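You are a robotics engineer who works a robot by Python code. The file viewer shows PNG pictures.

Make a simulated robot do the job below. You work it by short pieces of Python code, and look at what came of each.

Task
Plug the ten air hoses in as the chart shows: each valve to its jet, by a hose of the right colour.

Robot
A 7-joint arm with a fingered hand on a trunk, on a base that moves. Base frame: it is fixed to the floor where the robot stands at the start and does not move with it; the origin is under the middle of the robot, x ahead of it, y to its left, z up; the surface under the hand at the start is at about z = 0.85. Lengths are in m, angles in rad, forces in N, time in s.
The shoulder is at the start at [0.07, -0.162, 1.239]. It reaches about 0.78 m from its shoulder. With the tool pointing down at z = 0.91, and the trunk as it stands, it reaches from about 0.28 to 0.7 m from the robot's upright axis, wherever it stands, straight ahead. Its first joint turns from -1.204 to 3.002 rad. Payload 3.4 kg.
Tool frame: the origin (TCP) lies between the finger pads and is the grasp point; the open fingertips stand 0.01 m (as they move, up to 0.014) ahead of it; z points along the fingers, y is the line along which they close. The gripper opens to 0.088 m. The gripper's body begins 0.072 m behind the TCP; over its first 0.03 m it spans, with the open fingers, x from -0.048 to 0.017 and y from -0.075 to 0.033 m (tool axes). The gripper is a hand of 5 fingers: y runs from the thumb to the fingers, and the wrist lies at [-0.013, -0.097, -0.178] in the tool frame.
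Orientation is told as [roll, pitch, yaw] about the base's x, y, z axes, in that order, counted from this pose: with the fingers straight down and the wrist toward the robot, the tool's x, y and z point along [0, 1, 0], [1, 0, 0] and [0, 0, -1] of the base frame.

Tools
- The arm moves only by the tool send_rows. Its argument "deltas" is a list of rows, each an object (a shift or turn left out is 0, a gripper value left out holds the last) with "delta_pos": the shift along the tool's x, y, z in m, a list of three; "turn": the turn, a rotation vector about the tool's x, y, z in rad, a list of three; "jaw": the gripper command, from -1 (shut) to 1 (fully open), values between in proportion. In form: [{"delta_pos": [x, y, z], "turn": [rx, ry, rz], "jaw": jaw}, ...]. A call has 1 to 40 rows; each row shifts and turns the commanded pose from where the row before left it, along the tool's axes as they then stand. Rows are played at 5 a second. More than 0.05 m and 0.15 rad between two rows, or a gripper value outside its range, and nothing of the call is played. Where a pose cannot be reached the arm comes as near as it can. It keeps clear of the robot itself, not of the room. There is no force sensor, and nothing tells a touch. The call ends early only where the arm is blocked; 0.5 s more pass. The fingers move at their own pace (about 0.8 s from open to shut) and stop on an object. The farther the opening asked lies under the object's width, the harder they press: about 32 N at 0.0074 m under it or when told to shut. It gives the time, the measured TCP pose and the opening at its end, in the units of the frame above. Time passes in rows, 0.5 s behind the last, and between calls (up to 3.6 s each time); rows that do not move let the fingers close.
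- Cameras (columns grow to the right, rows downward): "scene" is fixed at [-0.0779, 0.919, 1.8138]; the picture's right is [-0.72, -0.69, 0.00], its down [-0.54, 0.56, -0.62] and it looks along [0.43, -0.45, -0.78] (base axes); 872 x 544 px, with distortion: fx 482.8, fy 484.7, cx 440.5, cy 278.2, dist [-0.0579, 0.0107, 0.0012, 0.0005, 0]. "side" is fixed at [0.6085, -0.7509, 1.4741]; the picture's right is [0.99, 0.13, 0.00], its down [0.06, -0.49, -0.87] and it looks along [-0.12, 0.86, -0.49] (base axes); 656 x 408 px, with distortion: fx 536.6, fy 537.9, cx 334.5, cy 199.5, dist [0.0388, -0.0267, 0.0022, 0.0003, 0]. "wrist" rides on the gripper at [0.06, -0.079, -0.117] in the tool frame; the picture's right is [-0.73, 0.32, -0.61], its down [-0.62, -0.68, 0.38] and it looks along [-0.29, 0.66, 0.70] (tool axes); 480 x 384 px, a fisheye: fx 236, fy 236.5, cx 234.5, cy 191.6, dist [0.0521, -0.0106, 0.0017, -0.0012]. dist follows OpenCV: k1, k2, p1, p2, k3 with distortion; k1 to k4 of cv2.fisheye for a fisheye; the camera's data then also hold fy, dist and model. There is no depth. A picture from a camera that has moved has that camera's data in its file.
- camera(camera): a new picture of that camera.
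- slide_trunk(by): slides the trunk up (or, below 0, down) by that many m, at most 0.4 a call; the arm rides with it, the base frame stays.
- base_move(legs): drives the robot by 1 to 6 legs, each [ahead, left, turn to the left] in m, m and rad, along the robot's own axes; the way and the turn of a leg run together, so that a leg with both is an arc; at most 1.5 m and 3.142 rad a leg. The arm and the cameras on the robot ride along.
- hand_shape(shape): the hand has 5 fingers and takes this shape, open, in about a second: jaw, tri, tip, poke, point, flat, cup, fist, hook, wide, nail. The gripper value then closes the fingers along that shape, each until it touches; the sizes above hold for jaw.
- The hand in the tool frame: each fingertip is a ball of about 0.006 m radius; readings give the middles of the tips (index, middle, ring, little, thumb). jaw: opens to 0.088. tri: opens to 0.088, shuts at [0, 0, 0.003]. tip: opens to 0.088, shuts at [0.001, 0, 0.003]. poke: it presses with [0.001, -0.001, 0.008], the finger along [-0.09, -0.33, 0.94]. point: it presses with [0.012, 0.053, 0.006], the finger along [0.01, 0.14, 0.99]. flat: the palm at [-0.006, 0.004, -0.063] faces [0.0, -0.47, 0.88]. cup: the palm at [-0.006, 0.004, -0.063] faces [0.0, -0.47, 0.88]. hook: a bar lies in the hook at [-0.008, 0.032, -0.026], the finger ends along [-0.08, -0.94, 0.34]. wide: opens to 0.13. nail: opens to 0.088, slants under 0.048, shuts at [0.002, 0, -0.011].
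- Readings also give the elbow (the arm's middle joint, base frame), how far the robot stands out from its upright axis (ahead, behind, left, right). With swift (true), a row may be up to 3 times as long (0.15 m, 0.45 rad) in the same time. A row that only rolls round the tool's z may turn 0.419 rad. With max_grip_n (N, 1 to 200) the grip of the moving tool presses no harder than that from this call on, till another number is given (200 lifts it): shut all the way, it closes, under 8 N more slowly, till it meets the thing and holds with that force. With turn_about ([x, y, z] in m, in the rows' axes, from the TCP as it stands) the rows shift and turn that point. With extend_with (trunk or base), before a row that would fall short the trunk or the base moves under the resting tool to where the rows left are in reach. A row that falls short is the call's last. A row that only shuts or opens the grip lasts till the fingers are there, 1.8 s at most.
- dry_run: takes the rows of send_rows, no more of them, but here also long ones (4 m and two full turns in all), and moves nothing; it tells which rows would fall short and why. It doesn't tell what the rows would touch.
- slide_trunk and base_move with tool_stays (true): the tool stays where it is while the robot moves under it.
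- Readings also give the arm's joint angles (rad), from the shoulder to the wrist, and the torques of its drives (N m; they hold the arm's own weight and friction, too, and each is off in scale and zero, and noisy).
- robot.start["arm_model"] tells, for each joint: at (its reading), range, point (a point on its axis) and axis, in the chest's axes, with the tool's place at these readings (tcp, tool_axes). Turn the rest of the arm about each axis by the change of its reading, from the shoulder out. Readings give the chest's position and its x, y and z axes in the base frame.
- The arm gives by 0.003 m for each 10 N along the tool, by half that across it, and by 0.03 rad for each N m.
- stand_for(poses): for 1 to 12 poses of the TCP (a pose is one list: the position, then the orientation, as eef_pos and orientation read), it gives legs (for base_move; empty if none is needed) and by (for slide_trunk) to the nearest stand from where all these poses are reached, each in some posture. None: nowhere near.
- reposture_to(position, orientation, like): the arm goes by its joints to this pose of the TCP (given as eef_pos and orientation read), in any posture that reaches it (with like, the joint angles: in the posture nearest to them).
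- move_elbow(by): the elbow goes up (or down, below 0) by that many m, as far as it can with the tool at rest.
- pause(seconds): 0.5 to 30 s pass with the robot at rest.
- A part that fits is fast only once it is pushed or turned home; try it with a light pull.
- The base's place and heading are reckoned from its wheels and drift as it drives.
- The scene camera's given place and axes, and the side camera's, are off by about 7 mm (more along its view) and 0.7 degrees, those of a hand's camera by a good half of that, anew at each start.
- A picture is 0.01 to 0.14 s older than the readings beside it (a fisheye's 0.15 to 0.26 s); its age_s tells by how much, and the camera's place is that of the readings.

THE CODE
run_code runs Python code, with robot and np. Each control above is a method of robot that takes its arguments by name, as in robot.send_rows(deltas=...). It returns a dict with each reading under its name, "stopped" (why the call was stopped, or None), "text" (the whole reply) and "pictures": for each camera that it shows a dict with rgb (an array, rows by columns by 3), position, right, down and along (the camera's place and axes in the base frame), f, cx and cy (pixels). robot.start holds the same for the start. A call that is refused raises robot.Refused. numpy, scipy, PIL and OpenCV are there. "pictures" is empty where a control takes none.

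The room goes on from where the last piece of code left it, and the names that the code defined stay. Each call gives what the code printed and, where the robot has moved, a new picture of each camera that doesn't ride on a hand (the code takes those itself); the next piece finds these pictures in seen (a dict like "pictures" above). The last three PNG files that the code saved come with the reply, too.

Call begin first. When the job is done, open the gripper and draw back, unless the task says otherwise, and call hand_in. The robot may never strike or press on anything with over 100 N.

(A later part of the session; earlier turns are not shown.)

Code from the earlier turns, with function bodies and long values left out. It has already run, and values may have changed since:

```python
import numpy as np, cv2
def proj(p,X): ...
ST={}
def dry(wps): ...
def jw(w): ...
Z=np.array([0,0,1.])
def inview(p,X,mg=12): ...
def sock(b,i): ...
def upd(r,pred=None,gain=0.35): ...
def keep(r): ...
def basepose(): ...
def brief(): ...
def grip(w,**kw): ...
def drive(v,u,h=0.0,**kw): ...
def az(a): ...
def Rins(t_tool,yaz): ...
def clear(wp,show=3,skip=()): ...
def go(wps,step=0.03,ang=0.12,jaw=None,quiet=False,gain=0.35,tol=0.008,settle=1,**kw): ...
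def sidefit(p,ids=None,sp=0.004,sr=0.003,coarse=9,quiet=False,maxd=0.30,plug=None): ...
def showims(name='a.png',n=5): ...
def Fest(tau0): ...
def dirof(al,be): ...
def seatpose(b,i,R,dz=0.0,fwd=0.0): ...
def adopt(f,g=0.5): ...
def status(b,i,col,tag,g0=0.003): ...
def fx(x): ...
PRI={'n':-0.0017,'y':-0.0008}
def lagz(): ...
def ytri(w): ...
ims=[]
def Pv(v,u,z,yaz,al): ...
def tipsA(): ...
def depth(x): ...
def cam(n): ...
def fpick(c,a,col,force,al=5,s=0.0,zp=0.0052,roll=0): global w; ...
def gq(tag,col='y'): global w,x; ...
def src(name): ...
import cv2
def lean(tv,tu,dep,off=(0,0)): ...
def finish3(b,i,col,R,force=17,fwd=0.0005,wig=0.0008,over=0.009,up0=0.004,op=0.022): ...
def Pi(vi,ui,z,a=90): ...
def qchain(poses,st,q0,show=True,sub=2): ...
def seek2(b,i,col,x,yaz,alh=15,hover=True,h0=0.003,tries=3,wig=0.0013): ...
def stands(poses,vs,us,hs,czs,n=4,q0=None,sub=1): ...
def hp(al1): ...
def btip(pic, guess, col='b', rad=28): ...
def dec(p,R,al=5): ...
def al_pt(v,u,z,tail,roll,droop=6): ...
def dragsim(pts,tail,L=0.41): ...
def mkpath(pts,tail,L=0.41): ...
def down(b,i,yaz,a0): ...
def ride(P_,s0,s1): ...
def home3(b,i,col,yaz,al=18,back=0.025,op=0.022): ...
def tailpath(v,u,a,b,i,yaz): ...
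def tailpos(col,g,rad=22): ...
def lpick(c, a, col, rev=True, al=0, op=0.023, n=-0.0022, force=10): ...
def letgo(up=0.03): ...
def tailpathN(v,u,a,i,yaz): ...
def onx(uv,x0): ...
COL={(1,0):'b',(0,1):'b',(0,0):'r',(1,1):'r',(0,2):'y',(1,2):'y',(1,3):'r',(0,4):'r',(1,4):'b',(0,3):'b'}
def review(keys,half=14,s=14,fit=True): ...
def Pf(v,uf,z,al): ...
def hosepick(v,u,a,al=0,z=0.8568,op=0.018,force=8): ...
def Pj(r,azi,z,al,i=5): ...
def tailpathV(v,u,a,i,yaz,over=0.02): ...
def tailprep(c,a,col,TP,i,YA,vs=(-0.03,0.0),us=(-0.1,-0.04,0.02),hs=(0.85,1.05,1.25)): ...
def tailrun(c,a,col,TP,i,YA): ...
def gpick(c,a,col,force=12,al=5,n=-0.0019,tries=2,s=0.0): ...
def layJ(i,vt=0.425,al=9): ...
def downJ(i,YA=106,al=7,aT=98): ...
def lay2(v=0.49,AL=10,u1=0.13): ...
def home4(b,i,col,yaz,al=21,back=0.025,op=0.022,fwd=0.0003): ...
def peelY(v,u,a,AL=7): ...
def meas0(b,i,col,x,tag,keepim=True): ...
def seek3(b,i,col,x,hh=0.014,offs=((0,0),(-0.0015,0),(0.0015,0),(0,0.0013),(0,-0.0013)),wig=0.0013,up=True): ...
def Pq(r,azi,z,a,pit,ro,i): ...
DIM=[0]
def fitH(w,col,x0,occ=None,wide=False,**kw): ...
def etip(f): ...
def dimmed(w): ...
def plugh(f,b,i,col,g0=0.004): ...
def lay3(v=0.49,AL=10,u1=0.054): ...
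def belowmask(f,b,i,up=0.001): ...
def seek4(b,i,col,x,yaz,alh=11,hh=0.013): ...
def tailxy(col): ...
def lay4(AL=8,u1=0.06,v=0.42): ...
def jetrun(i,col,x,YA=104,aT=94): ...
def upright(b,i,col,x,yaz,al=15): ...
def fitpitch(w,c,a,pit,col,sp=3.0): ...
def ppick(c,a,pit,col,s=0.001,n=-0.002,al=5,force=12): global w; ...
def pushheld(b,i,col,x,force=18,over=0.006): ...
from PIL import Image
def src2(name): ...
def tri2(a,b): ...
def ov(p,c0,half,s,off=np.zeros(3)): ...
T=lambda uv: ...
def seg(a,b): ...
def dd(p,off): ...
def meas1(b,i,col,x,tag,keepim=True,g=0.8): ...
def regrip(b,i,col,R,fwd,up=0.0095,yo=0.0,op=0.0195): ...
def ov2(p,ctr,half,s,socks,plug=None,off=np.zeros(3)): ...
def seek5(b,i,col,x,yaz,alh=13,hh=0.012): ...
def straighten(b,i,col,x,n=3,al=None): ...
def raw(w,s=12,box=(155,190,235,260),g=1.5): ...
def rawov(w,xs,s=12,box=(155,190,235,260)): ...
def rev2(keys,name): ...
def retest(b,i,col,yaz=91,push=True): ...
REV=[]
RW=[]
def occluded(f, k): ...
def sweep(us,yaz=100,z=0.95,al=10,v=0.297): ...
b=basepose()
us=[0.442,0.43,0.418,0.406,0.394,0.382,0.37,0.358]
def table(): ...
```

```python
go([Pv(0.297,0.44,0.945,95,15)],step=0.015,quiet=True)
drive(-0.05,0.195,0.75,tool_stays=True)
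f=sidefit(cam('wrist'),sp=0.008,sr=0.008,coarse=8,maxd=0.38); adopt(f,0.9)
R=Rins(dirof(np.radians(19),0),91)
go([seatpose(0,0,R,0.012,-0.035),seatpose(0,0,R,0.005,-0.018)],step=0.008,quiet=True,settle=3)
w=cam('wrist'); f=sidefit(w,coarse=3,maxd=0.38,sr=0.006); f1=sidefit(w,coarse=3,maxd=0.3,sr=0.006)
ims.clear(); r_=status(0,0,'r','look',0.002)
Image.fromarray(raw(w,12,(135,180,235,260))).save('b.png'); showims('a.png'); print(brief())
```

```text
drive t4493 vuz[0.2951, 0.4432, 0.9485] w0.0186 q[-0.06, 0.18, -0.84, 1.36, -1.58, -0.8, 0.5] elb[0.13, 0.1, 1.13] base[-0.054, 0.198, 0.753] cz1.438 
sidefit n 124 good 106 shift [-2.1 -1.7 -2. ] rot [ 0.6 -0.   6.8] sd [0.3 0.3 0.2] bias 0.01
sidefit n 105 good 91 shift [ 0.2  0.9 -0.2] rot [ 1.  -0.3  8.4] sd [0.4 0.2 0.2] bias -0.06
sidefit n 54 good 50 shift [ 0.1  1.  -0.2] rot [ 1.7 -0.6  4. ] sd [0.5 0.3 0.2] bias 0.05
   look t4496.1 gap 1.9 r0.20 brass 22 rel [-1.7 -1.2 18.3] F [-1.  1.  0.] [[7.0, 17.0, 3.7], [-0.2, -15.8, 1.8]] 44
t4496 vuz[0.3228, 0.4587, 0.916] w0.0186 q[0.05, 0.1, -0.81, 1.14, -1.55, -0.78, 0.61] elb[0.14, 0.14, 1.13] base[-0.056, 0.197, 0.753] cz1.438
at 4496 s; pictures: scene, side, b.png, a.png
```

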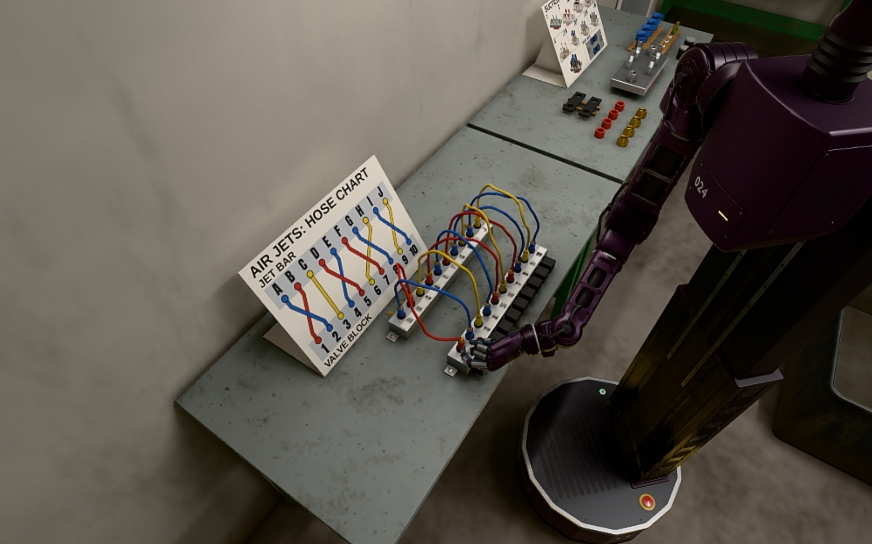

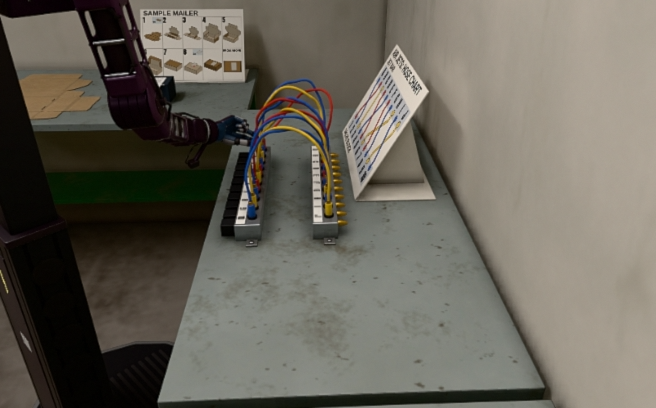

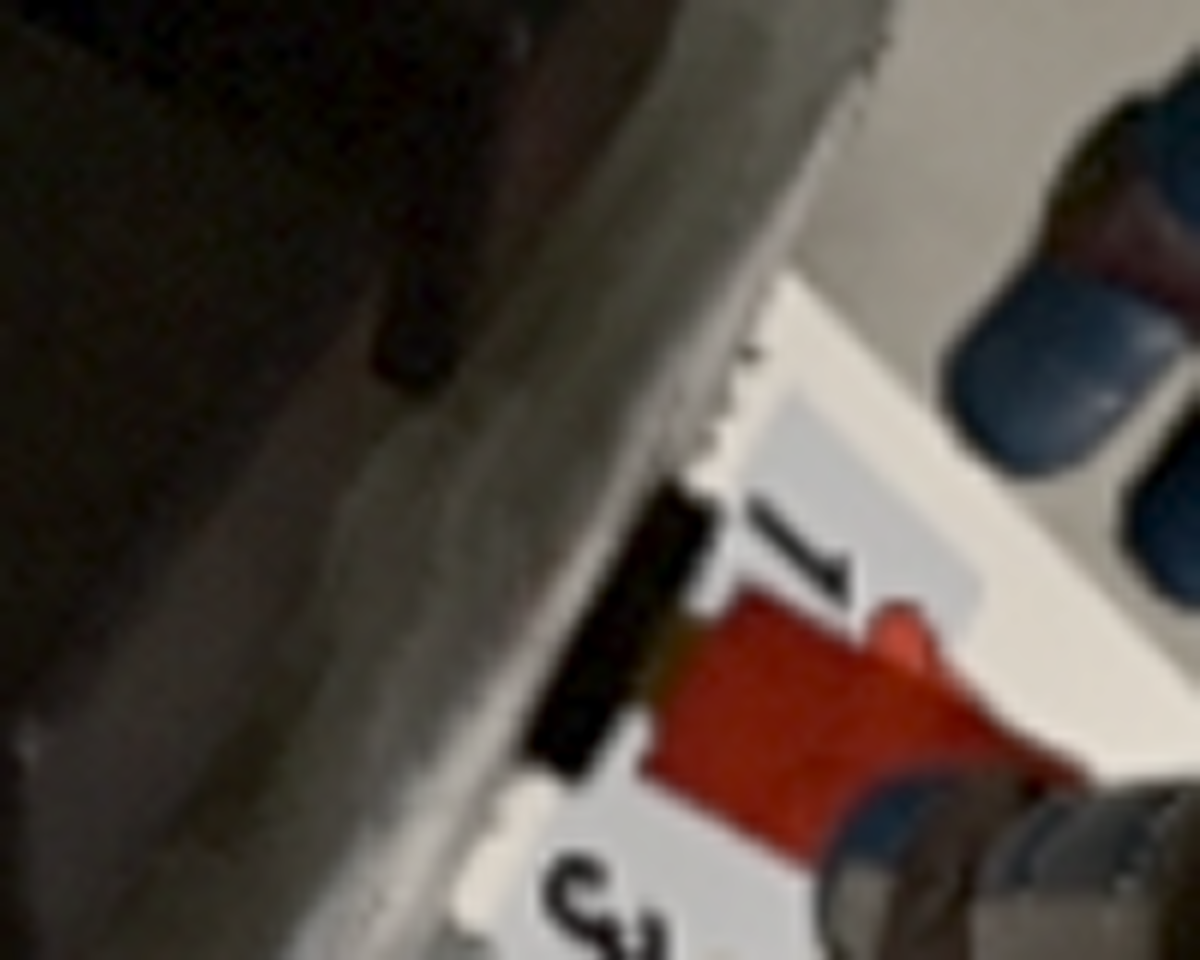

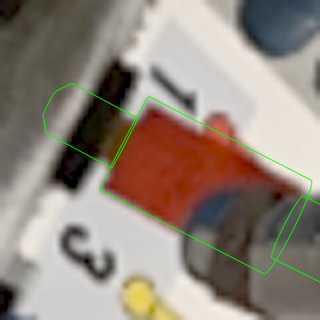

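```python
adopt(f,0.8); ims.clear()
go([seatpose(0,0,R,0.006,-0.006),seatpose(0,0,R,0.0058,0.0008)],step=0.004,quiet=True,gain=0,settle=3)
g,f,good,rel=status(0,0,'r','open',0.002)
keep(robot.send_rows(deltas=[{'jaw':-1},{'jaw':-1},{}],max_grip_n=7)); ST['tau0']=np.array(ST['r']['joint torques'])
w=cam('wrist'); PRI['n']=-0.001; PRI['y']=ytri(w)/1000+0.0003; PRI['be']=-0.03
x=fitH(w,'r',np.array([0.004,-0.001,PRI['y'],np.radians(18),-0.03]),occ=belowmask(w,0,0),wide=True,sn=0.002); print('  ',fx(x),depth(x),tipsA()[[0,1,4]].tolist())
if -0.003<x[1]<0.001:
    g=pushheld(0,0,'r',x,over=0.008)
    if g<0.0008:
        p1=ST['p'].copy(); go([(p1+0.008*Z,ST['R'])],step=0.003,quiet=True,gain=0,settle=3); r_=status(0,0,'r','pull',0.001); go([(p1+0.003*Z,ST['R'])],quiet=True,gain=0,settle=1)
showims('a.png'); print(brief())
```

```text
open t4497.8 gap 1.5 r0.16 brass 20 rel [ 3.3 -2.3  1.5] F [-1.  1.  0.] [[7.0, 17.0, 3.7], [0.0, -15.8, 2.6]] 43
   [ 5.2 -0.5 -3.6] [15.  -1.2] [-1.6  1.5 -1.3] [[9.2, 6.6, 3.9], [-8.4, 8.1, 2.4], [0.0, -15.7, 1.7]]
   start t4499.4 gap 1.7 r0.16 brass 26 rel [ 3.4 -2.9  1.7] F [0. 0. 0.] [[9.2, 6.6, 3.9], [0.0, -15.7, 1.7]] 44
   push lag 4.3 t4501.9 gap -1.0 r0.14 brass 4 rel [ 0.2 -3.4  1.9] F [ 0. -2. -7.] [[8.4, 5.8, 3.6], [-3.8, -14.3, 2.8]] 37
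   pull t4504.1 gap -0.3 r0.16 brass 0 rel [ 5.6 -2.2  3.2] F [ 1. -1.  6.] [[9.6, 7.5, 5.7], [3.2, -13.5, 2.2]] 45
t4505 vuz[0.3397, 0.4604, 0.9135] w0.0062 q[0.08, 0.12, -0.8, 1.1, -1.55, -0.76, 0.65] elb[0.15, 0.15, 1.13] base[-0.055, 0.198, 0.753] cz1.439
at 4505 s; pictures: scene, side, a.png
```

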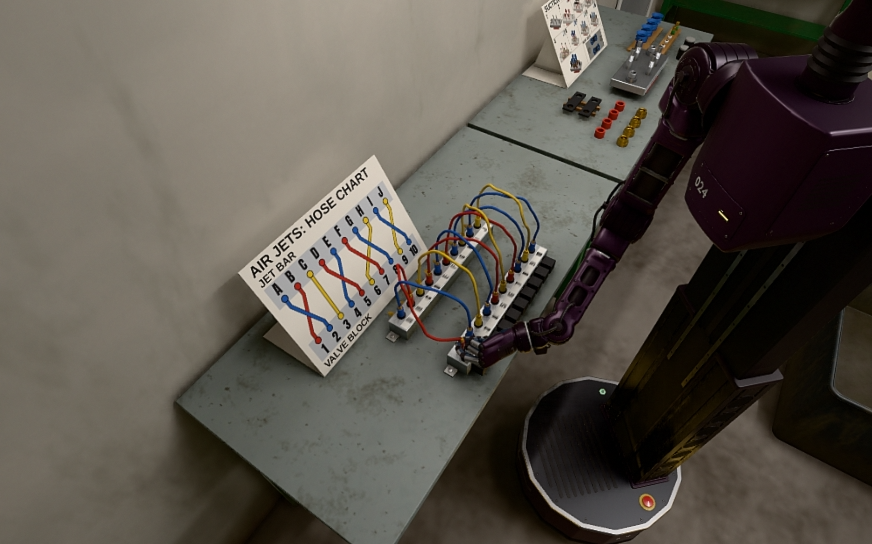

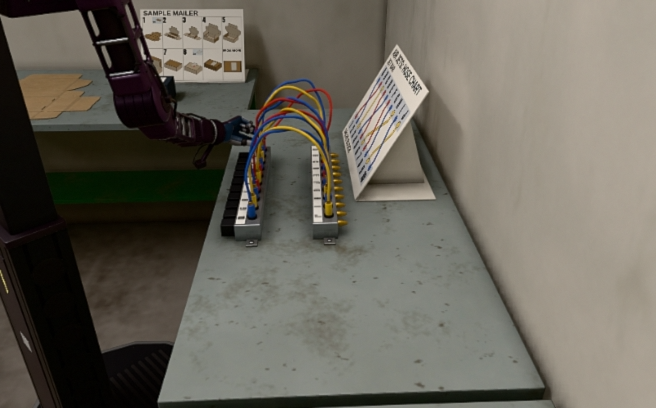

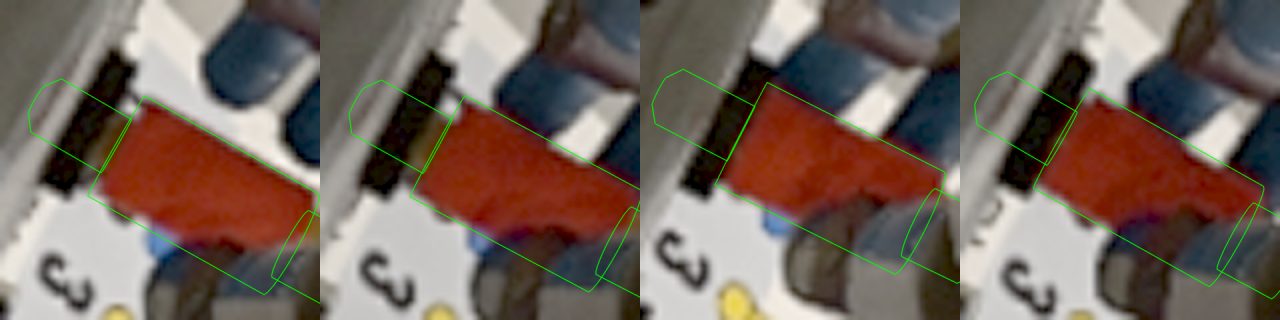

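```python
R=ST['R']; zh=R[:,2]*[1,1,0]; zh/=np.linalg.norm(zh)
keep(robot.send_rows(deltas=[{'jaw':jw(0.014)},{'jaw':jw(0.021)},{}],max_grip_n=12))
go([(ST['p']-0.01*zh+0.004*Z,R),(ST['p']-0.042*zh+0.014*Z,R)],step=0.008,quiet=True,settle=3)
REV0=list(REV); REV[:]=[r for r in REV if r[0]!=(0,0)]; n0=len(RW)
us=[0.475,0.467,0.459,0.451,0.443,0.435,0.427,0.419,0.411,0.403,0.395,0.387]
print(dry([Pv(0.30,u_,0.95,108,9) for u_ in us]).split('fingertips')[0]); clear([Pv(0.30,u_,0.95,108,9) for u_ in us],3)
sweep(us,yaz=108,al=9,v=0.30); table()
```

```text
every row is in reach

clear [('plug0_2', 37, 'thip', '7/11'), ('plug0_1', 37, 'thip', '2/11'), ('plug0_3', 37, 'thip', '11/11')]
(0, 0) r 12 median -0.09 0.0 -0.1 0.1 -0.1 -0.1 -0.2 0.1 -0.1 -0.2 -0.1 -0.0 0.0
(0, 1) b 34 median -0.13 -0.0 -0.0 0.2 0.0 0.1 -0.0 0.0 -0.1 -0.0 -0.1 -0.1 0.0 0.1 -0.0 -0.3 -0.2 -0.2 -0.1 -0.3 -0.3 -0.3 -0.1 -0.2 -0.2 -0.2 -0.2 -0.3 -0.1 -0.2 -0.1 -0.2 -0.2 -0.2 -0.2
(0, 2) y 31 median -0.07 -0.0 0.2 -0.1 0.0 -0.1 0.2 -0.1 -0.3 -0.4 -0.0 -0.2 -0.0 0.1 0.1 0.1 -0.2 -0.3 -0.2 0.0 -0.2 -0.2 -0.3 0.4 0.1 -0.2 -0.2 -0.3 0.1 -0.2 -0.2 0.0
(0, 3) b 22 median -0.22 -0.1 -0.2 -0.1 -0.0 -0.1 -0.1 -0.1 -0.2 -0.3 -0.3 -0.1 -0.2 -0.2 -0.2 -0.2 -0.2 -0.2 -0.2 -0.3 -0.3 -0.3 -0.3
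(0, 4) r 10 median 0.07 -0.1 0.1 0.1 0.0 0.1 0.1 0.1 -0.1 0.1 -0.0
(0, 5) y 8 median 0.15 0.3 0.6 0.3 0.0 0.1 0.2 0.1 -0.2
(0, 6) r 2 median -0.17 -0.2 -0.2
(0, 7) b 2 median -0.14 -0.1 -0.2
(0, 8) y 2 median -0.21 -0.0 -0.4
(0, 9) b 1 median -0.31 -0.3
(1, 0) b 4 median -0.02 0.1 -0.4 -0.1 0.1
(1, 1) r 4 median -0.02 -0.0 -0.0 -0.3 0.0
(1, 2) y 1 median -0.71 -0.7
(1, 3) r 4 median 0.22 0.5 -0.1 0.2 0.2
(1, 4) b 4 median 0.15 0.5 0.2 -0.0 0.1
(1, 5) r 4 median -0.48 -0.5 -0.6 -0.4 -0.4
(1, 6) b 3 median -0.55 -0.6 -0.4 -0.6
(1, 7) y 3 median -0.33 -0.2 -0.3 -0.4
(1, 8) b 2 median -0.05 -0.1 -0.0
(1, 9) y 1 median -0.44 -0.4
at 4520 s; pictures: scene, side
```

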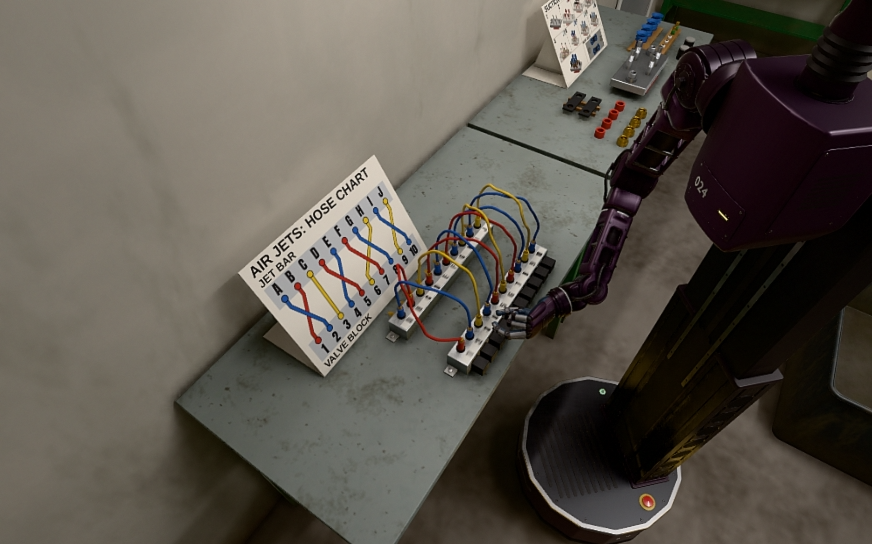

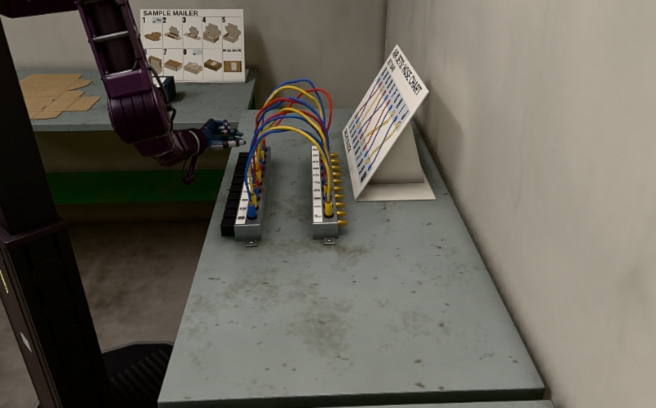

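```python
def frontocc(f,k,mg=0.004):
    o=f['position']; t=(sock(*k)-o)[:2]; D=np.linalg.norm(t); t/=D
    for k2 in COL:
        if k2==k: continue
        s=(sock(*k2)-o)[:2]; d=s@t
        if d<=0 or d>D-0.01: continue
        if abs(s[0]*t[1]-s[1]*t[0])/d<0.0085/d+mg/D: return True
    return False
xs=np.arange(-0.014,0.01401,0.000125); zs=np.arange(0.038,-0.01001,-0.000125)
def rect(f,k):
    c=sock(*k); e=(c-f['position'])*[1,1,0]; e/=np.linalg.norm(e); t=-np.cross(Z,e)
    P=c-0.0075*e+xs[None,:,None]*t+zs[:,None,None]*Z
    uv=proj(f,P.reshape(-1,3)).reshape(len(zs),len(xs),2).astype(np.float32)
    return cv2.remap(f['rgb'].astype(np.float32),uv[...,0],uv[...,1],cv2.INTER_CUBIC)
def stack(k,views):
    L=[rect(f,k) for f in views if np.linalg.norm(sock(*k)-f['position'])<0.42 and inview(f,sock(*k),20) and inview(f,sock(*k)+0.04*Z,20) and not frontocc(f,k)]
    return (np.mean(L,0),len(L)) if L else (np.zeros((len(zs),len(xs),3)),0)
def sheet(items,name):
    T=[]
    for lab,k,views in items:
        im,n=stack(k,views); im=(255*(np.clip(im,0,255)/255)**(1/1.5)).astype(np.uint8).copy()
        for zz in (0,0.026):
            r=int(round((0.038-zz)/0.000125)); im[r,:25]=(0,255,0); im[r,-25:]=(0,255,0)
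        cv2.putText(im,'%s n%d'%(lab,n),(4,18),cv2.FONT_HERSHEY_SIMPLEX,0.6,(255,0,255),2); T.append(im)
    while len(T)%6: T.append(np.zeros_like(T[0]))
    Image.fromarray(np.vstack([np.hstack(T[j:j+6]) for j in range(0,len(T),6)])).save(name)
sheet([('ABCDEFGHIJ'[i],(1,i),RW) for i in range(10)]+[('v1 before',(0,0),RW[:7]),('v2 far',(0,1),RW[:7])],'a.png')
```

```text
at 4520 s; pictures: a.png
```

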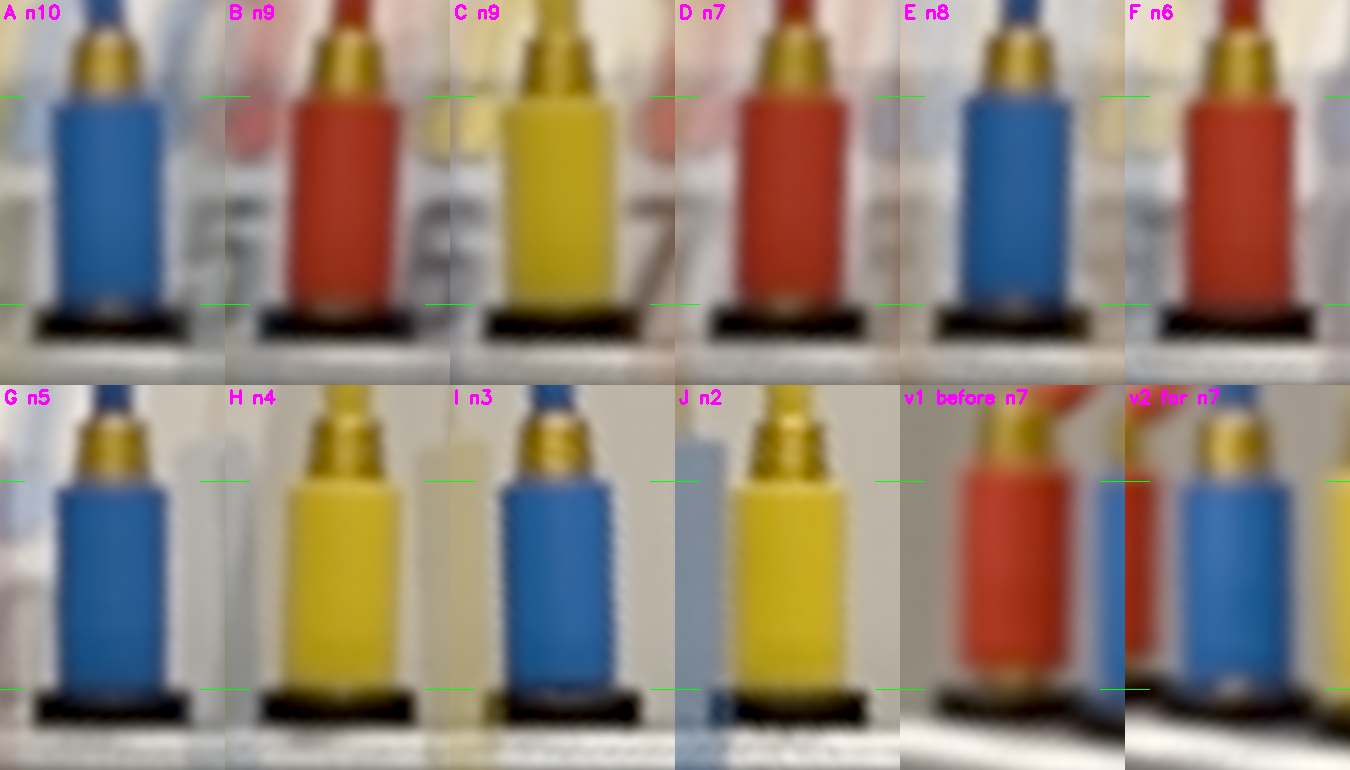

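```python
def edges(im,col):
    # top of body (colour->collar) on the centre strip, top of collar, and socket edges
    def cross(p,z0,z1):
        m=(zs<z1)&(zs>z0); g=np.abs(np.gradient(p))[m]; g=np.clip(g-0.5*g.max(),0,None); return float((g*zs[m]).sum()/g.sum())*1000
    c=np.abs(xs)<0.002; P=im[:,c].mean(1)
    f={'b':P[:,2]-P[:,0],'r':P[:,0]-2*P[:,1],'y':P[:,1]}[col]
    top=cross(f,0.022,0.0305); top2=cross(f,0.031,0.0375)
    Lm=im[:,np.abs(xs)<0.006].mean(1).sum(1); bot=cross(Lm,-0.0075,-0.0025)
    return top,top2,bot
for b in (1,0):
    for i in range(10):
        k=(b,i); Vs=RW if k!=(0,0) else RW[n0:]
        L=[]
        for f in Vs:
            D=np.linalg.norm(sock(*k)-f['position'])
            if D<(0.42 if b else 0.27) and inview(f,sock(*k),20) and inview(f,sock(*k)+0.04*Z,20) and not frontocc(f,k): L.append(edges(rect(f,k),COL[k]))
        L=np.array(L); m=np.median(L,0)
        print(k,COL[k],len(L),'top %.2f collar %.2f sockbottom %.2f  top-bottom %.2f sd %.2f'%(*m,np.median(L[:,0]-L[:,2]),np.std(L[:,0]-L[:,2])))
near=lambda k,Vs:[f for f in Vs if np.linalg.norm(sock(*k)-f['position'])<0.26]
sheet([('v%d'%(i+1),(0,i),near((0,i),RW if i else RW[n0:])) for i in range(10)]+[('v1 before',(0,0),near((0,0),RW[:n0]))],'a.png')
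```

```text
(1, 0) b 10 top 26.18 collar 33.96 sockbottom -5.24  top-bottom 31.45 sd 0.15
(1, 1) r 9 top 26.13 collar 34.42 sockbottom -5.14  top-bottom 31.42 sd 0.20
(1, 2) y 9 top 25.91 collar 32.59 sockbottom -5.25  top-bottom 31.17 sd 0.10
(1, 3) r 7 top 26.37 collar 34.97 sockbottom -5.13  top-bottom 31.52 sd 0.26
(1, 4) b 8 top 26.57 collar 34.37 sockbottom -5.15  top-bottom 31.72 sd 0.07
(1, 5) r 6 top 25.69 collar 34.23 sockbottom -5.07  top-bottom 30.78 sd 0.26
(1, 6) b 5 top 26.06 collar 34.11 sockbottom -5.15  top-bottom 31.20 sd 0.05
(1, 7) y 4 top 26.25 collar 32.84 sockbottom -5.13  top-bottom 31.42 sd 0.03
(1, 8) b 3 top 26.52 collar 34.35 sockbottom -5.22  top-bottom 31.74 sd 0.02
(1, 9) y 2 top 26.01 collar 33.22 sockbottom -5.24  top-bottom 31.25 sd 0.04
(0, 0) r 12 top 26.06 collar 34.30 sockbottom -5.95  top-bottom 32.01 sd 0.07
(0, 1) b 23 top 26.16 collar 33.99 sockbottom -5.89  top-bottom 32.08 sd 0.10
(0, 2) y 25 top 26.43 collar 33.32 sockbottom -5.78  top-bottom 32.21 sd 0.17
(0, 3) b 23 top 26.22 collar 34.03 sockbottom -5.77  top-bottom 31.98 sd 0.13
(0, 4) r 18 top 26.09 collar 34.29 sockbottom -5.74  top-bottom 31.81 sd 0.10
(0, 5) y 15 top 26.55 collar 33.55 sockbottom -5.69  top-bottom 32.23 sd 0.19
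(0, 6) r 12 top 25.80 collar 34.10 sockbottom -5.71  top-bottom 31.48 sd 0.13
(0, 7) b 9 top 26.25 collar 34.01 sockbottom -5.71  top-bottom 31.94 sd 0.10
(0, 8) y 6 top 26.18 collar 33.27 sockbottom -5.73  top-bottom 31.93 sd 0.09
(0, 9) b 2 top 26.07 collar 34.05 sockbottom -5.67  top-bottom 31.74 sd 0.01
at 4520 s; pictures: a.png
```

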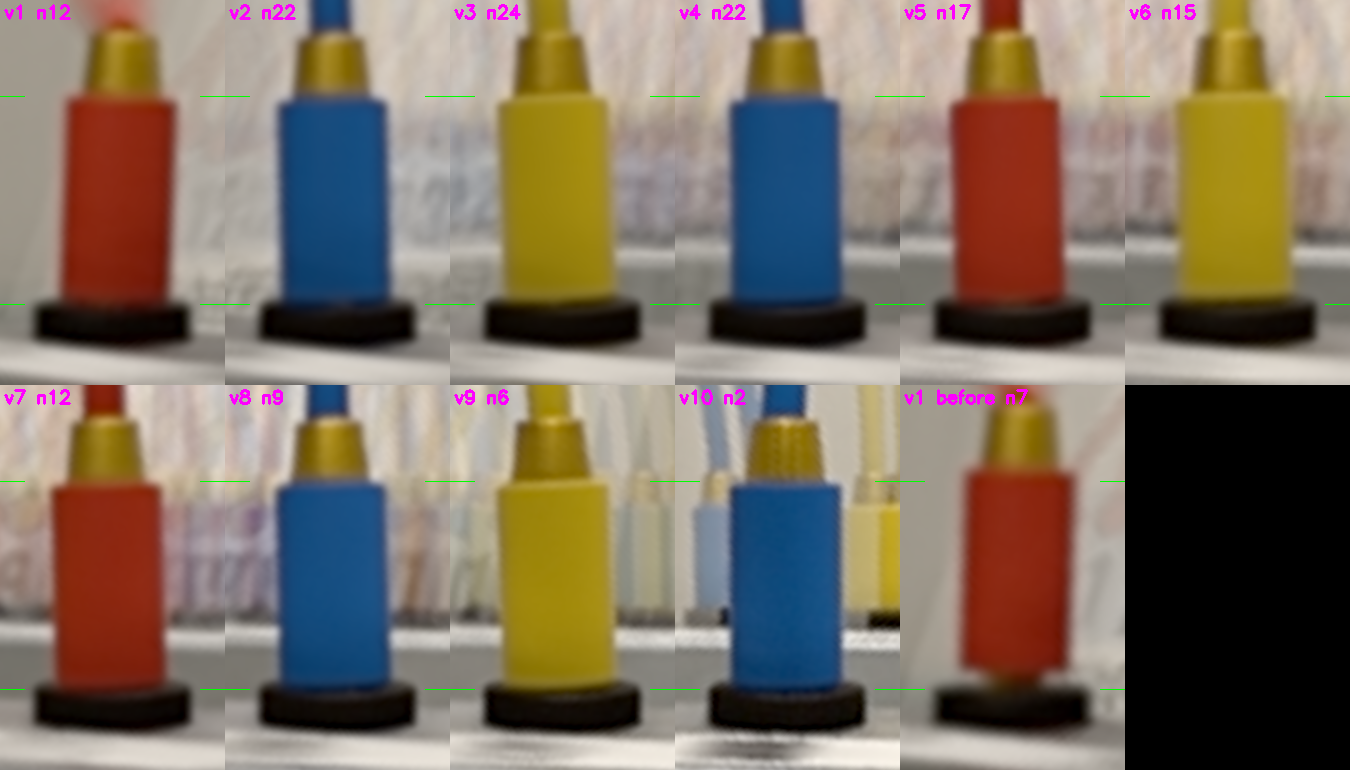

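```python
def look(keys,u0,n=4):
    out={k:[] for k in keys}
    for j in range(n):
        go([Pv(0.308,u0-0.012+0.0057*j,0.944+0.0006*j,91,12)],step=0.01,quiet=True,settle=3)
        f=sidefit(cam('wrist'),sp=0.005,sr=0.008,coarse=4,maxd=0.38,quiet=True); adopt(f,0.4)
        for k in keys: out[k].append(edges(rect(f,k),COL[k]))
    for k in keys:
        L=np.array(out[k]); print('  t%.0f'%ST['r']['time_s'],k,'top %.2f collar %.2f bot %.2f | top-bot %.2f sd %.2f'%(*L.mean(0),(L[:,0]-L[:,2]).mean(),(L[:,0]-L[:,2]).std()))
K2=[(0,0),(0,1)]
look(K2,0.45)
for j in range(4): upd(robot.pause(seconds=30))
look(K2,0.45)
def regrab(b,i,col,yaz=91,yo=0.0,fwd=0.001):
    R=Rins(dirof(np.radians(19),0),yaz)
    if abs(ST['r']['grip_width']-0.0185)>0.002: grip(0.0185)
    sp_=lambda dz,fw:(seatpose(b,i,R,dz,fw)[0]+yo*R[:,1],R)
    go([sp_(0.012,-0.033),sp_(0.005,-0.014)],step=0.008,quiet=True,settle=3)
    f=sidefit(cam('wrist'),coarse=3,maxd=0.34,sr=0.007,quiet=True); assert f['fit'][1]>40; adopt(f,0.7)
    go([sp_(0.0042,fwd)],step=0.004,quiet=True,gain=0,settle=3)
    keep(robot.send_rows(deltas=[{'jaw':-1},{'jaw':-1},{}],max_grip_n=7)); ST['tau0']=np.array(ST['r']['joint torques'])
    print('   grip',tipsA()[[0,1,4]].tolist(),ST['r']['grip_width']); return R
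def release():
    R=ST['R']; zh=R[:,2]*[1,1,0]; zh/=np.linalg.norm(zh)
    keep(robot.send_rows(deltas=[{'jaw':jw(0.014)},{'jaw':jw(0.0185)},{}],max_grip_n=12))
    go([(ST['p']-0.01*zh+0.005*Z,R),(ST['p']-0.036*zh+0.018*Z,R)],step=0.008,quiet=True,settle=1)
def pressdown(R,D=0.009):
    p0=ST['p'].copy(); l0=lagz()
    go([(p0-D*k/5*Z+(0.0008*az(135*k) if 1<k<5 else 0),R) for k in range(6)],step=0.004,quiet=True,gain=0,max_grip_n=18,settle=4); print('   press F',Fest(ST['tau0']).round(0),'lag %.1f'%((lagz()-l0)*1000))
    go([(ST['p']+0.5*max(lagz()-l0,0)*Z,R)],step=0.003,quiet=True,gain=0,settle=0)
R=regrab(0,0,'r',yo=-0.0015); pressdown(R); release(); look(K2,0.45)
```

```text
t4525 (0, 0) top 26.09 collar 36.25 bot -5.79 | top-bot 31.89 sd 0.16
  t4525 (0, 1) top 26.13 collar 33.89 bot -5.71 | top-bot 31.83 sd 0.02
  t4649 (0, 0) top 26.10 collar 35.68 bot -5.77 | top-bot 31.87 sd 0.09
  t4649 (0, 1) top 26.16 collar 33.91 bot -5.70 | top-bot 31.86 sd 0.03
   grip [[8.2, 9.7, 4.2], [-6.7, 9.7, 3.4], [0.2, -12.1, 2.1]] 0.0087
   press F [  1.  -0. -12.] lag 4.3
  t4664 (0, 0) top 25.67 collar 35.30 bot -5.80 | top-bot 31.47 sd 0.09
  t4664 (0, 1) top 26.19 collar 33.94 bot -5.71 | top-bot 31.91 sd 0.03
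at 4664 s; pictures: scene, side
```

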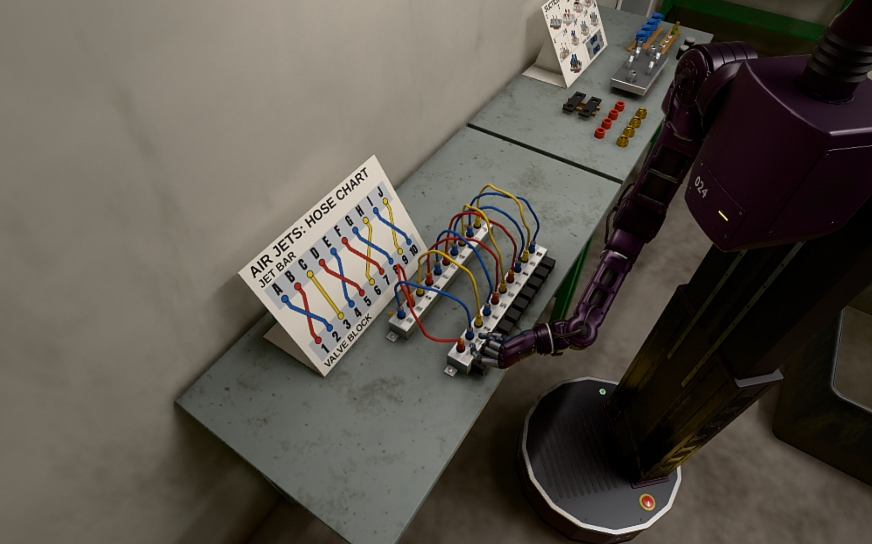

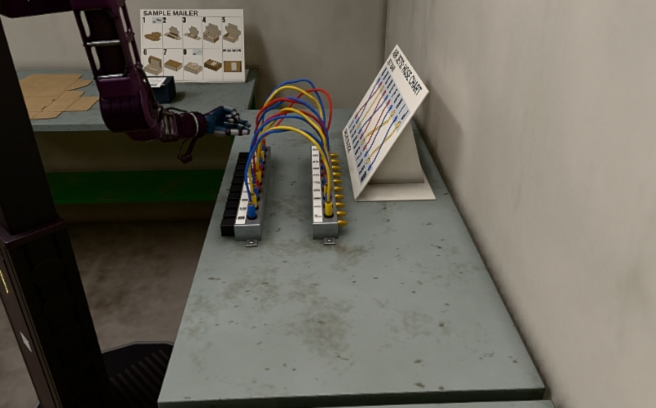

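```python
def pullup(R,D=0.007,hold=0):
    p0=ST['p'].copy(); l0=lagz()
    go([(p0+D*Z,R)],step=0.003,quiet=True,gain=0,max_grip_n=12,settle=3); print('   pull F',Fest(ST['tau0']).round(0),'lag %.1f'%((lagz()-l0)*1000))
    if hold: upd(robot.pause(seconds=hold)); print('   after hold F',Fest(ST['tau0']).round(0))
R=regrab(0,0,'r',yo=-0.0015); pullup(R); release(); look(K2,0.45)
R=regrab(0,0,'r',yo=-0.0015); pullup(R,hold=6); release(); look(K2,0.45)
```

```text
grip [[6.6, 10.7, 2.5], [-8.1, 10.2, 3.3], [-0.3, -13.2, 1.1]] 0.0122
   pull F [2. 2. 6.] lag -2.6
  t4678 (0, 0) top 25.79 collar 35.21 bot -5.79 | top-bot 31.58 sd 0.12
  t4678 (0, 1) top 26.12 collar 33.89 bot -5.68 | top-bot 31.80 sd 0.05
   grip [[6.8, 10.2, 3.1], [-7.3, 9.6, 3.2], [-0.3, -12.2, 2.4]] 0.0132
   pull F [3. 3. 9.] lag -1.7
   after hold F [2. 3. 9.]
  t4698 (0, 0) top 26.31 collar 35.69 bot -5.89 | top-bot 32.20 sd 0.06
  t4698 (0, 1) top 26.08 collar 33.87 bot -5.79 | top-bot 31.87 sd 0.04
at 4698 s; pictures: scene, side
```

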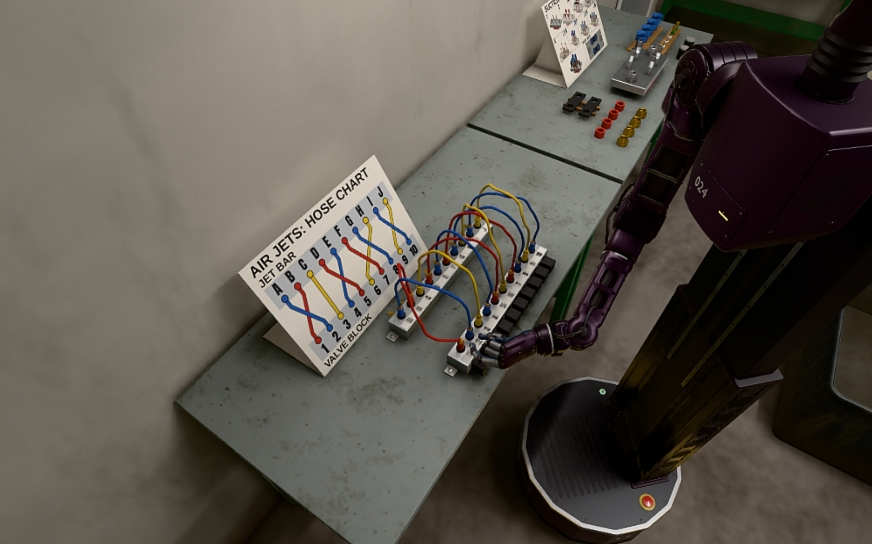

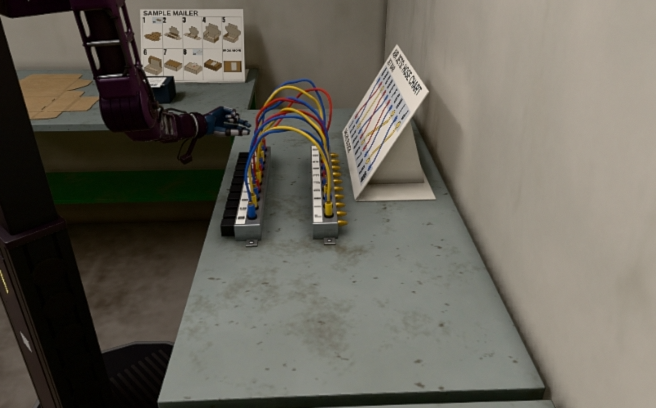

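```python
K3=[(0,0),(0,1),(0,2)]
R=regrab(0,0,'r',yo=-0.0012); pressdown(R); release()
R=regrab(0,1,'b',yo=-0.0005); pressdown(R); release()
print(dry([seatpose(0,2,R,0.012,-0.033),seatpose(0,2,R,-0.005,0.002)]).split('fingertips')[0])
R=regrab(0,2,'y',yo=-0.0003); pressdown(R); release()
look(K3,0.41)
```

```text
grip [[7.9, 10.8, 4.4], [-7.3, 11.0, 3.3], [1.3, -11.8, 1.4]] 0.0112
   press F [ -0.   0. -11.] lag 4.9
   grip [[7.9, 10.7, 2.9], [-7.3, 12.2, 2.8], [0.1, -10.9, 2.2]] 0.0102
   press F [  1.  -0. -12.] lag 5.1
every row is in reach

   grip [[6.5, 10.8, 3.6], [-6.3, 10.8, 2.9], [-0.1, -12.0, 2.1]] 0.0114
   press F [ -1.  -1. -14.] lag 4.2
  t4735 (0, 0) top 25.69 collar 34.33 bot -5.75 | top-bot 31.43 sd 0.03
  t4735 (0, 1) top 26.01 collar 33.89 bot -5.72 | top-bot 31.73 sd 0.08
  t4735 (0, 2) top 26.03 collar 32.99 bot -5.66 | top-bot 31.68 sd 0.17
at 4735 s; pictures: scene, side
```

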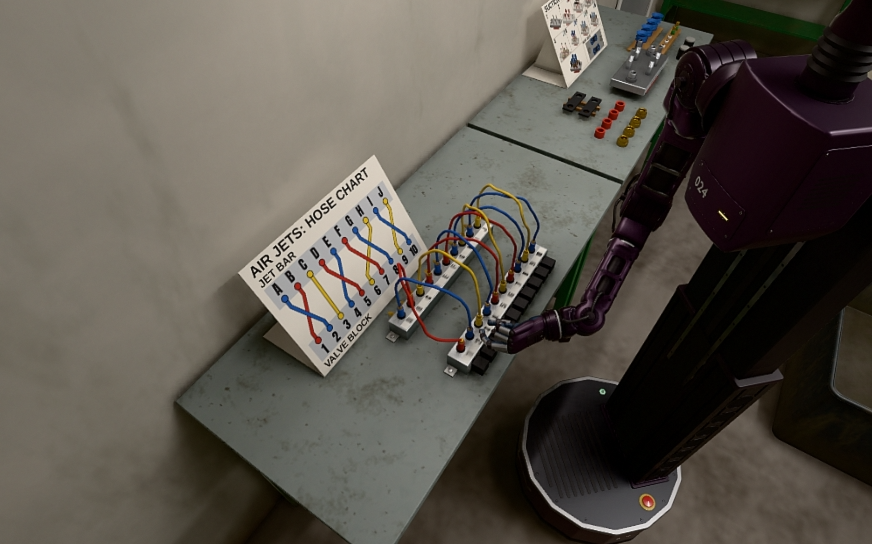

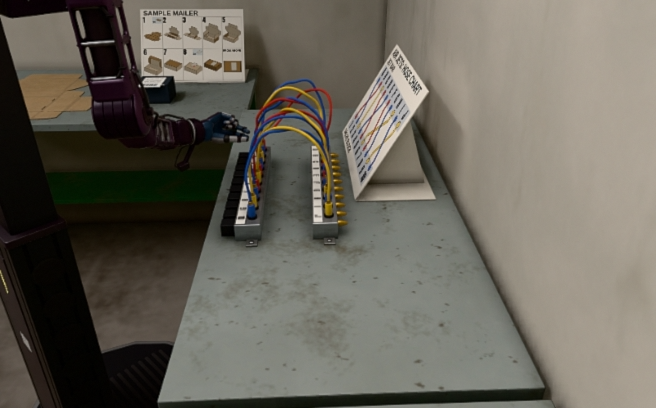

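```python
go([Pv(0.295,0.41,0.945,91,14)],quiet=True)
b=basepose(); drive(-0.053,b[1]-0.114,0.75)
f=sidefit(cam('wrist'),sp=0.008,sr=0.008,coarse=9,maxd=0.38); assert f['fit'][1]>80; adopt(f,0.9)
R=Rins(dirof(np.radians(19),0),91)
t=dry([p_ for i in (3,4,5) for p_ in (seatpose(0,i,R,0.012,-0.033),seatpose(0,i,R,-0.005,0.002),seatpose(0,i,R,0.012,-0.033))]); print(t.split('fingertips')[0]); assert t.startswith('every')
for i in (3,4,5):
    R=regrab(0,i,COL[(0,i)],yo=-0.0003); pressdown(R); release()
look([(0,3),(0,4),(0,5)],0.296)
```

```text
drive t4738 vuz[0.2933, 0.2956, 0.9468] w0.0202 q[-0.12, 0.2, -0.82, 1.39, -1.61, -0.87, 0.52] elb[0.12, -0.03, 1.13] base[-0.054, 0.087, 0.739] cz1.437 
sidefit n 214 good 197 shift [ 1.1  2.2 -1.6] rot [ 0.6 -0.9  9. ] sd [0.2 0.1 0.2] bias -0.01
every row is in reach

   grip [[7.3, 8.9, 2.6], [-7.2, 10.1, 2.7], [0.3, -12.9, 2.4]] 0.0114
   press F [  1.   2. -11.] lag 2.4
   grip [[8.7, 9.8, 3.6], [-7.6, 9.8, 4.5], [-0.6, -11.5, 2.2]] 0.0101
   press F [ -0.  -1. -11.] lag 6.8
   grip [[7.7, 9.9, 3.6], [-6.6, 10.2, 3.2], [-0.1, -13.0, 2.2]] 0.0097
   press F [  0.   1. -11.] lag 5.7
  t4777 (0, 3) top 26.11 collar 34.06 bot -5.70 | top-bot 31.81 sd 0.05
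  t4777 (0, 4) top 26.22 collar 34.38 bot -5.63 | top-bot 31.85 sd 0.10
  t4777 (0, 5) top 26.34 collar 33.36 bot -5.62 | top-bot 31.96 sd 0.07
at 4777 s; pictures: scene, side
```

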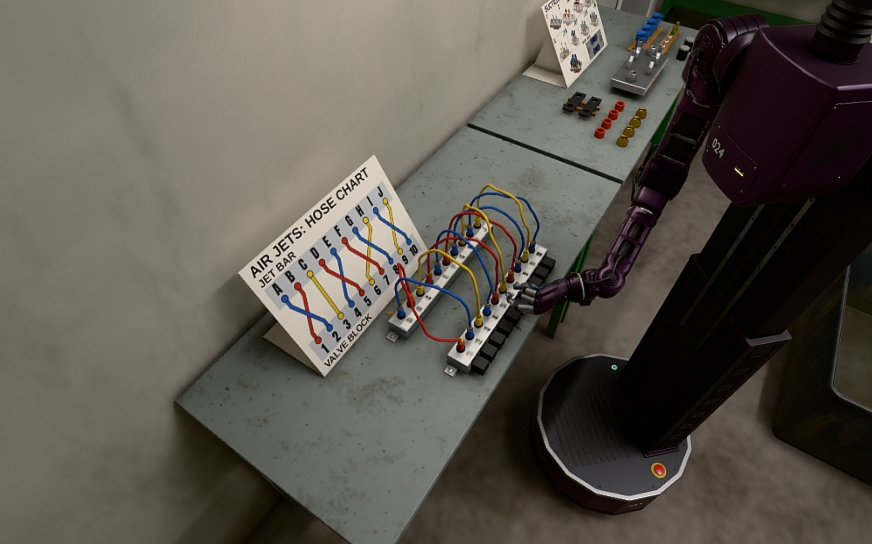

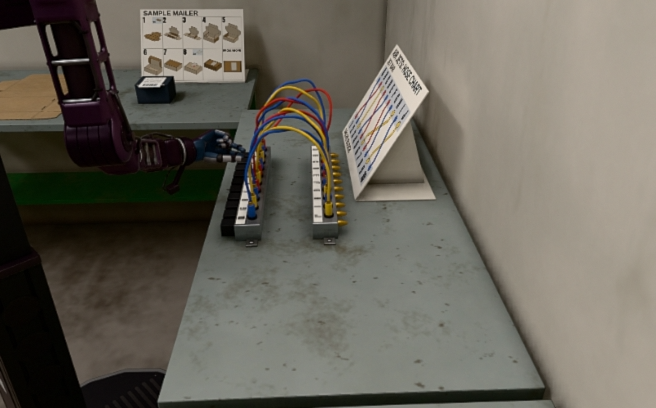

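```python
def pressdown2(R,D=0.0105,wig=0.0015):
    p0=ST['p'].copy(); l0=lagz()
    go([(p0-D*k/4*Z,R) for k in range(5)]+[(p0-D*Z+wig*az(t),R) for t in (0,0,90,90,180,180,270,270)]+[(p0-D*Z,R)],step=0.004,quiet=True,gain=0,max_grip_n=19,settle=4); print('   press F',Fest(ST['tau0']).round(0),'lag %.1f'%((lagz()-l0)*1000),tipsA()[[0,1,4]].tolist())
    go([(ST['p']+0.4*max(lagz()-l0,0)*Z,R)],step=0.003,quiet=True,gain=0,settle=0)
for i in (4,5):
    R=regrab(0,i,COL[(0,i)],yo=-0.0003); pressdown2(R); release()
look([(0,3),(0,4),(0,5)],0.296)
```

```text
grip [[7.5, 10.9, 3.7], [-8.4, 11.0, 3.7], [0.3, -11.3, 1.7]] 0.0133
   press F [  1.  -0. -14.] lag 5.9 [[6.2, 10.0, 3.2], [-6.2, 9.6, 3.1], [-3.4, -12.1, 1.5]]
   grip [[7.5, 12.0, 3.4], [-7.1, 12.9, 2.8], [-0.1, -11.8, 2.0]] 0.0143
   press F [ -0.   0. -13.] lag 6.0 [[6.5, 10.1, 3.8], [-9.4, 10.4, 2.5], [-3.5, -11.0, 1.1]]
  t4806 (0, 3) top 26.15 collar 34.09 bot -5.66 | top-bot 31.80 sd 0.10
  t4806 (0, 4) top 25.68 collar 34.04 bot -5.66 | top-bot 31.34 sd 0.08
  t4806 (0, 5) top 25.97 collar 33.06 bot -5.60 | top-bot 31.57 sd 0.06
at 4807 s; pictures: scene, side
```

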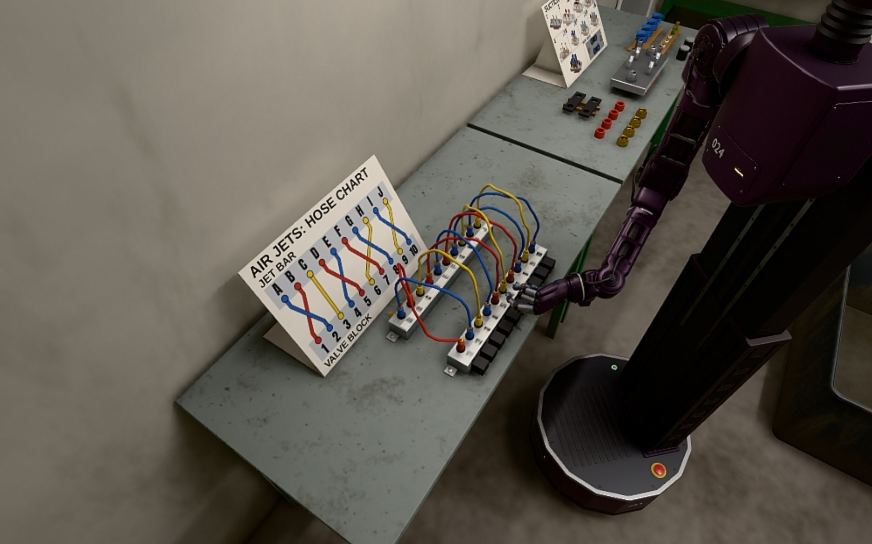

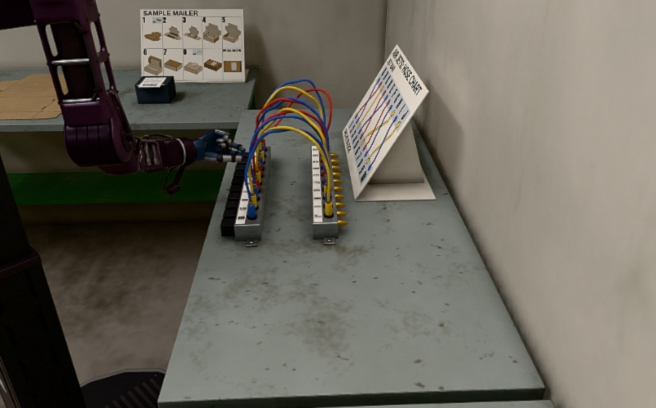

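```python
go([Pv(0.295,0.296,0.945,91,14)],quiet=True)
b=basepose(); drive(-0.053,-0.065,0.75)
f=sidefit(cam('wrist'),sp=0.008,sr=0.008,coarse=9,maxd=0.38); assert f['fit'][1]>80; adopt(f,0.9)
R=Rins(dirof(np.radians(19),0),91)
t=dry([p_ for i in (6,7,8,9) for p_ in (seatpose(0,i,R,0.012,-0.033),seatpose(0,i,R,-0.005,0.002),seatpose(0,i,R,0.012,-0.033))]); print(t.split('fingertips')[0]); assert t.startswith('every')
go([Pv(0.303,0.19,0.945,91,14)],quiet=True)
look([(0,6),(0,7),(0,8),(0,9)],0.17)
for i in (7,8):
    R=regrab(0,i,COL[(0,i)],yo=-0.0003); pressdown2(R); release()
look([(0,6),(0,7),(0,8),(0,9)],0.17)
```

```text
drive t4809 vuz[0.294, 0.1498, 0.9473] w0.0184 q[-0.13, 0.18, -0.8, 1.39, -1.63, -0.86, 0.51] elb[0.12, -0.18, 1.13] base[-0.05, -0.066, 0.757] cz1.439 
sidefit n 181 good 168 shift [-0.7  1.4 -0.6] rot [-0.1 -2.1  8.5] sd [0.2 0.2 0.2] bias -0.06
every row is in reach

  t4814 (0, 6) top 25.81 collar 34.42 bot -5.65 | top-bot 31.46 sd 0.10
  t4814 (0, 7) top 26.37 collar 34.15 bot -5.70 | top-bot 32.07 sd 0.08
  t4814 (0, 8) top 26.32 collar 33.53 bot -5.67 | top-bot 31.99 sd 0.03
  t4814 (0, 9) top 26.16 collar 34.13 bot -5.53 | top-bot 31.69 sd 0.02
   grip [[6.7, 11.5, 3.8], [-7.1, 10.5, 2.1], [-0.6, -12.2, 1.2]] 0.0108
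   press F [  1.   1. -15.] lag 5.2 [[7.1, 9.1, 3.2], [-7.4, 10.8, 3.4], [-3.1, -11.1, 1.5]]
   grip [[7.2, 11.1, 3.4], [-8.2, 11.1, 2.7], [-0.2, -11.8, 2.1]] 0.0117
   press F [ -2.  -1. -16.] lag 4.8 [[5.3, 9.4, 2.7], [-8.2, 10.6, 2.3], [-3.0, -12.1, 2.5]]
  t4844 (0, 6) top 26.09 collar 34.40 bot -5.64 | top-bot 31.73 sd 0.05
  t4844 (0, 7) top 26.09 collar 33.98 bot -5.65 | top-bot 31.74 sd 0.09
  t4844 (0, 8) top 26.05 collar 32.93 bot -5.65 | top-bot 31.70 sd 0.05
  t4844 (0, 9) top 26.20 collar 34.18 bot -5.51 | top-bot 31.70 sd 0.05
at 4844 s; pictures: scene, side
```

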